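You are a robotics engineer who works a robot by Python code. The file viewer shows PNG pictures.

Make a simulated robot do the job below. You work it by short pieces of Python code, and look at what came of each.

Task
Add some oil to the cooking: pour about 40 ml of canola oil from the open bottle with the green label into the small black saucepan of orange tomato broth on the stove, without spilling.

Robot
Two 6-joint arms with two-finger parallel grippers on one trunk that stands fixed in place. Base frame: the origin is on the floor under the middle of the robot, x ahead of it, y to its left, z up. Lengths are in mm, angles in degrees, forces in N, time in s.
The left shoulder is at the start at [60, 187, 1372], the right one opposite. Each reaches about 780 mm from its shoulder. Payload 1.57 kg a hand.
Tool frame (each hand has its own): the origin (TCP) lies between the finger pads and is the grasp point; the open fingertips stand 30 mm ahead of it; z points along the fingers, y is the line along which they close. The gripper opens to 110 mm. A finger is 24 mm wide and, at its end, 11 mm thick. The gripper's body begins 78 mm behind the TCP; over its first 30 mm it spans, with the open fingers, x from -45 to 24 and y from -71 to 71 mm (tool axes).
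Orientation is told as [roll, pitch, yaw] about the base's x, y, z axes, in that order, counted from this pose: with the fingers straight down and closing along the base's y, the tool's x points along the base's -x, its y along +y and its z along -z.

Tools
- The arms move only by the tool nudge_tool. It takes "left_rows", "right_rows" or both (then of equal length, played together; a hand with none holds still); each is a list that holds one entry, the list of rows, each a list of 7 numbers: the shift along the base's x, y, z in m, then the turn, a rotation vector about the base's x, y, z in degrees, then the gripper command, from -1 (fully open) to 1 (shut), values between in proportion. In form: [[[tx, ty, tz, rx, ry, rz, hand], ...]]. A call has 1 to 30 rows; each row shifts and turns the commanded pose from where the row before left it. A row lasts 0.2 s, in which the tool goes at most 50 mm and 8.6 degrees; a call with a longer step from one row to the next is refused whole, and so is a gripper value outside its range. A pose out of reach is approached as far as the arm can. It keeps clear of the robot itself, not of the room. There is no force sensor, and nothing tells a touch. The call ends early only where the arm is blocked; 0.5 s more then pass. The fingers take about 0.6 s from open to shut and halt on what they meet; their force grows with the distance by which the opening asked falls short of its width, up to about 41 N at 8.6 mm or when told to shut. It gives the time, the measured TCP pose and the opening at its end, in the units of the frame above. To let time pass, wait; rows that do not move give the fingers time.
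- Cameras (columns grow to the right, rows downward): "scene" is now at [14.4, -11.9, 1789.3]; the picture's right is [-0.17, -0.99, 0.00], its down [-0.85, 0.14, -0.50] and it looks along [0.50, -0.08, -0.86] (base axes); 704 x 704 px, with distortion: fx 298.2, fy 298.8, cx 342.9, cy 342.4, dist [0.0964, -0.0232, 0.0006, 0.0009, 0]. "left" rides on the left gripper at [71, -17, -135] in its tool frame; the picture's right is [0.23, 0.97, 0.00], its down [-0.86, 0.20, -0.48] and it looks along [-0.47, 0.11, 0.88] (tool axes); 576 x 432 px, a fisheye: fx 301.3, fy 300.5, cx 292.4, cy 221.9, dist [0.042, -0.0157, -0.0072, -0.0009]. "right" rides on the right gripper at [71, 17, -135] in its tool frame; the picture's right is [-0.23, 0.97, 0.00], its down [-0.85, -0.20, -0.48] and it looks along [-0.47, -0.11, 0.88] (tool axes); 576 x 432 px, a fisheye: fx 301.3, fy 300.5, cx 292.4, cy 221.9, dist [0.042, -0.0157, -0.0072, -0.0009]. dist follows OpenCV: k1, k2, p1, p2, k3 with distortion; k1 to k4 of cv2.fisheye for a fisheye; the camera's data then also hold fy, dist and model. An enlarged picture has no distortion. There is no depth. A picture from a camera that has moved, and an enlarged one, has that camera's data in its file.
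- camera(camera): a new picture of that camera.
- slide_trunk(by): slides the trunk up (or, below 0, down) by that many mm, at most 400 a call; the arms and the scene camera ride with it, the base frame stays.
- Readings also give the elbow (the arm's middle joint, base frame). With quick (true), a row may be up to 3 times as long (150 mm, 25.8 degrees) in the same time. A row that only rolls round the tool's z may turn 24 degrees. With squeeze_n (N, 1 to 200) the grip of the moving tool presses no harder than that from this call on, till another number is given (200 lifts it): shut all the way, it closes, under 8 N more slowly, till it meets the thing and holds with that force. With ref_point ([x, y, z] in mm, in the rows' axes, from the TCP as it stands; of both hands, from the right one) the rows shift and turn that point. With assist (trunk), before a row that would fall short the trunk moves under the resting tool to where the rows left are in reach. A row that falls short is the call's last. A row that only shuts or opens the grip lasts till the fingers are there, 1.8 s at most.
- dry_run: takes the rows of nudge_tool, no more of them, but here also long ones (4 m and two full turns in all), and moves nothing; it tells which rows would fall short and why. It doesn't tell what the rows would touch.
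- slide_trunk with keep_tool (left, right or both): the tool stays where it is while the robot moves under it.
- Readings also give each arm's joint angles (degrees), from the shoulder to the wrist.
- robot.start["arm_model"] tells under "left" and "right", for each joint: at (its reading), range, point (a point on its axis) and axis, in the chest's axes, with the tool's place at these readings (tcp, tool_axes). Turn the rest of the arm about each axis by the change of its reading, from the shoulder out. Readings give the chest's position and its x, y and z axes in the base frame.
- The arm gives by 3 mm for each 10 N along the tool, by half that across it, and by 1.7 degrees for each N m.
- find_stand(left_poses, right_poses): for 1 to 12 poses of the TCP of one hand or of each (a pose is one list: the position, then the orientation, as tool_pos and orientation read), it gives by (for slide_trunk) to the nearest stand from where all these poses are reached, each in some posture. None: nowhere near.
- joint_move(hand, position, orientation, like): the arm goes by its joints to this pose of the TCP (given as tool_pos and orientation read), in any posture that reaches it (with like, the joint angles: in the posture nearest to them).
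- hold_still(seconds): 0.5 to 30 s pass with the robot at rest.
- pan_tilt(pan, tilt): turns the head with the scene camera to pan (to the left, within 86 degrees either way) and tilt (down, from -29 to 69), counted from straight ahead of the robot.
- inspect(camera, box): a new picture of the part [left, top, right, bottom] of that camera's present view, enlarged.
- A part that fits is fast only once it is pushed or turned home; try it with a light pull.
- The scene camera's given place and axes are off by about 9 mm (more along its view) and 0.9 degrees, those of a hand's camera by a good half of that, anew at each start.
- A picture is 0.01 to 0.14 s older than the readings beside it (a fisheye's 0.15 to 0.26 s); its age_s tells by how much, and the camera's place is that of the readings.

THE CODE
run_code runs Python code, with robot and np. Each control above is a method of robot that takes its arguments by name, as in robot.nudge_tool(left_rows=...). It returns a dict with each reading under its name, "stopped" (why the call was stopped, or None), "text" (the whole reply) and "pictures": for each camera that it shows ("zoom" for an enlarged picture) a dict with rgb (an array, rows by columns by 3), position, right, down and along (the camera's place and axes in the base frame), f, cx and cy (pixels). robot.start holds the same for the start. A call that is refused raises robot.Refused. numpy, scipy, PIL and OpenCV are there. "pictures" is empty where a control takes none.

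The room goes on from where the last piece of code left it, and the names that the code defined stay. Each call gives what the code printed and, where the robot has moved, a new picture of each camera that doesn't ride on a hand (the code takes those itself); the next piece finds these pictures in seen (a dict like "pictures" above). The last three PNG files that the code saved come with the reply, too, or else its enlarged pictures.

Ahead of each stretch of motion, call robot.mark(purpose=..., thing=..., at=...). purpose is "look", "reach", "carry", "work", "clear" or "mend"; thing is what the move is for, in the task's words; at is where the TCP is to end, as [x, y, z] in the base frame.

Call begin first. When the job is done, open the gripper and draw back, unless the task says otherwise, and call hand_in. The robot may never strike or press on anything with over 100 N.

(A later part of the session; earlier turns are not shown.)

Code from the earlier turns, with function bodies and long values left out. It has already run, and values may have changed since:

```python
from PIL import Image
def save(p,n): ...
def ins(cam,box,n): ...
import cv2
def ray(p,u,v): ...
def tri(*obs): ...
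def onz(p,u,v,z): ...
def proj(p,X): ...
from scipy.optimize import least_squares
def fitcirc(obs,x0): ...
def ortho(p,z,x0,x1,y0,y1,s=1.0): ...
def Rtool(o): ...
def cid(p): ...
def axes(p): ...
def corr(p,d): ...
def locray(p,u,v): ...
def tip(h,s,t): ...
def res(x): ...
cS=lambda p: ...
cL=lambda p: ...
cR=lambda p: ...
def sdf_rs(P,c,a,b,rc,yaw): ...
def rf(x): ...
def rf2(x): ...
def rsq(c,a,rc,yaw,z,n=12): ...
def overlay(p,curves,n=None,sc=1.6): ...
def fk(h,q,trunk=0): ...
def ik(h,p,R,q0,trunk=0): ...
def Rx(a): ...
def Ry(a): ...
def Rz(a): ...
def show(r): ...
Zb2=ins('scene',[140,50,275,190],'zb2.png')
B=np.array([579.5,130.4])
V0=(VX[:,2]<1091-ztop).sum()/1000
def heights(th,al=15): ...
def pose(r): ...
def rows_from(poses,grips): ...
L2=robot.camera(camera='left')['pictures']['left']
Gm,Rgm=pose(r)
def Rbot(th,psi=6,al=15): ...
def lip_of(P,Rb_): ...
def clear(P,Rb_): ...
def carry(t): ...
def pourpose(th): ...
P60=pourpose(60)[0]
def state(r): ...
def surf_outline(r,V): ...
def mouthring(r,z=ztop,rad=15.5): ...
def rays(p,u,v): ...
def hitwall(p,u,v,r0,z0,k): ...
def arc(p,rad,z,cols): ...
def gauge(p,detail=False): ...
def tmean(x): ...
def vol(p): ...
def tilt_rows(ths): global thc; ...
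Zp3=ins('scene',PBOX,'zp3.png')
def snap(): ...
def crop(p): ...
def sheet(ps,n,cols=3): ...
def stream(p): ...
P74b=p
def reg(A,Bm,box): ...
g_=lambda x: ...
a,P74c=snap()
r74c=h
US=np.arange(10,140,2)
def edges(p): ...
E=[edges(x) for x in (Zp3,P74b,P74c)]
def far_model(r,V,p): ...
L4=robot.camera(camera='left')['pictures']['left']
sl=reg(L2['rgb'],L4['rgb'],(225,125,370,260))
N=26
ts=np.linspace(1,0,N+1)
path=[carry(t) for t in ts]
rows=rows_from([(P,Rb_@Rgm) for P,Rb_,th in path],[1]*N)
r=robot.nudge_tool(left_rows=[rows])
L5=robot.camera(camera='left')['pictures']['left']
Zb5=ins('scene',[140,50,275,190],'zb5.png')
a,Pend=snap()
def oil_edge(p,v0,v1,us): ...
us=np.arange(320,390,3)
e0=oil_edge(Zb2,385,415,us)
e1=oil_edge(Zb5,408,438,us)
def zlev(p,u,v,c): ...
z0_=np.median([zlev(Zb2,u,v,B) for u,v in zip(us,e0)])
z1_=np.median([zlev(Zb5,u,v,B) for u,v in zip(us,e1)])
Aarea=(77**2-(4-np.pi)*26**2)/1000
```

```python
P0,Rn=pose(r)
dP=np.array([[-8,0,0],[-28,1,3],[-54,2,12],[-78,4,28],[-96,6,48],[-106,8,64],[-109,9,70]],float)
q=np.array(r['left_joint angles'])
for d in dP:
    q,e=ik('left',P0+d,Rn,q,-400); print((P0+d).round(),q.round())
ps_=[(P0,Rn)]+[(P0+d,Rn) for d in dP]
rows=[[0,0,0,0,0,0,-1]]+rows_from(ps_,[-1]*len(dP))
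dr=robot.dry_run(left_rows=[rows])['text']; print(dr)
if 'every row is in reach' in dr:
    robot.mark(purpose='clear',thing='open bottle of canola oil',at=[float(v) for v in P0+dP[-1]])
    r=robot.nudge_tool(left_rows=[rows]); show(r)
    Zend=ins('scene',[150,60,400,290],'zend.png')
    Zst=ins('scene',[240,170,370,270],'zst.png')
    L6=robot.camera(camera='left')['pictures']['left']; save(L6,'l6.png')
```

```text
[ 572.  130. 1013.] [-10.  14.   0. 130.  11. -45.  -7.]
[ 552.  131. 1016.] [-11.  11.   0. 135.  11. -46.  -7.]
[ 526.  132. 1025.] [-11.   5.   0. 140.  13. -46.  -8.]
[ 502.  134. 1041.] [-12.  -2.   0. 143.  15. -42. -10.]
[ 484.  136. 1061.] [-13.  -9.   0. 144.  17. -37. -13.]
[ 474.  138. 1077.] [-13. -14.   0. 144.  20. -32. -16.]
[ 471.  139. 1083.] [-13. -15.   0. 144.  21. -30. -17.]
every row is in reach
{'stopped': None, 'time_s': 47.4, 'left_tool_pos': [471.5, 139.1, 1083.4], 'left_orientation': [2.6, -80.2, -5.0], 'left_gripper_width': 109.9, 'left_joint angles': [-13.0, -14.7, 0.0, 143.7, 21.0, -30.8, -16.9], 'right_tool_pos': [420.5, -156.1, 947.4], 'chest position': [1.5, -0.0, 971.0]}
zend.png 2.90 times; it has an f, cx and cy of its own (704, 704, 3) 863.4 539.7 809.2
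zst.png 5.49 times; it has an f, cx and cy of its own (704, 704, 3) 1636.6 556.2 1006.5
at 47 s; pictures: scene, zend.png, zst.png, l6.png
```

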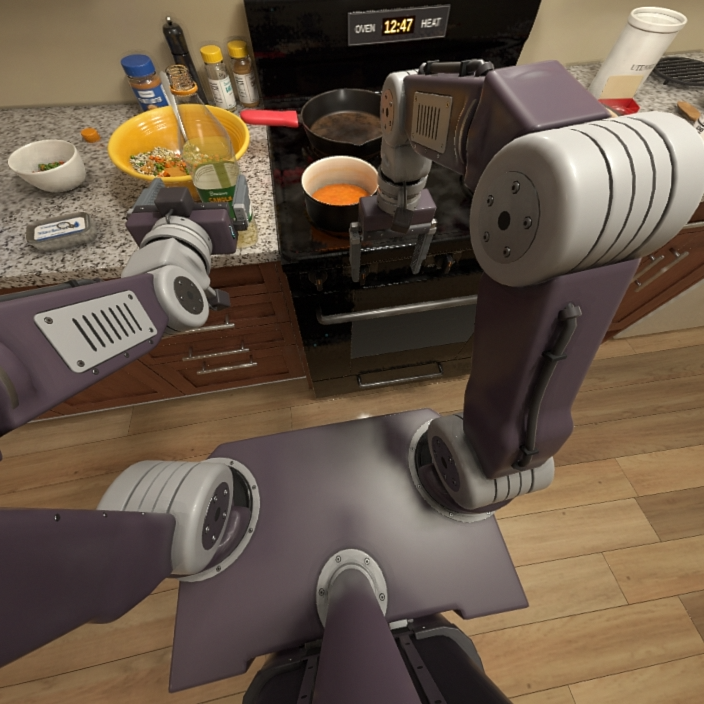

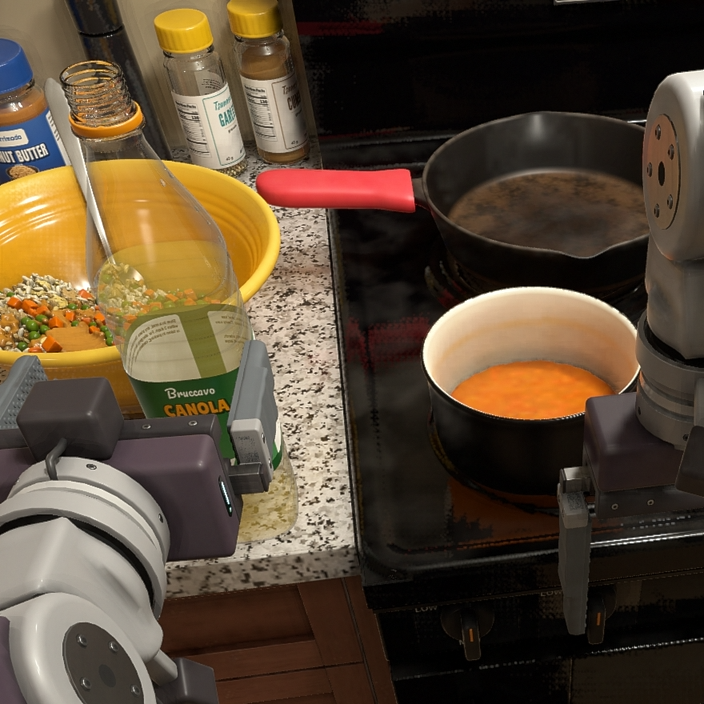

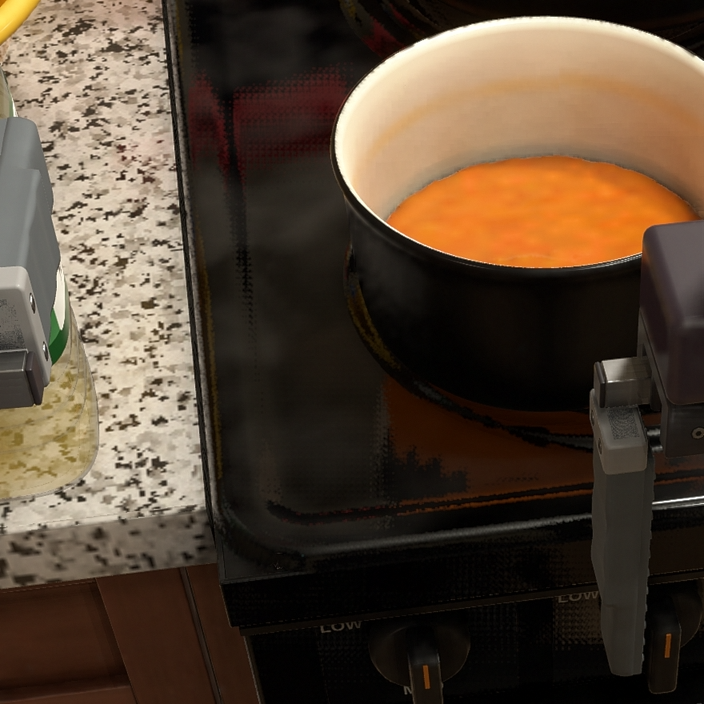

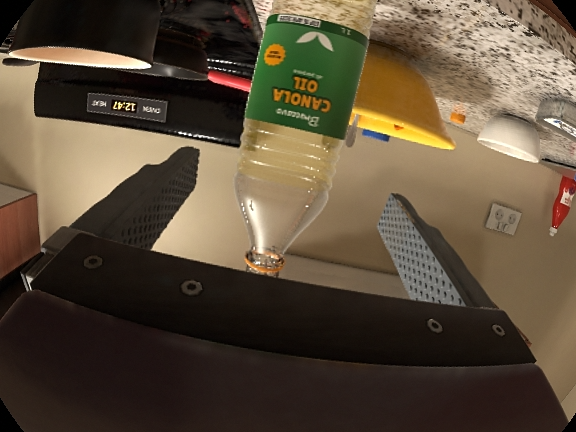

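Request:
hand_in()

```text
Handed in.
```

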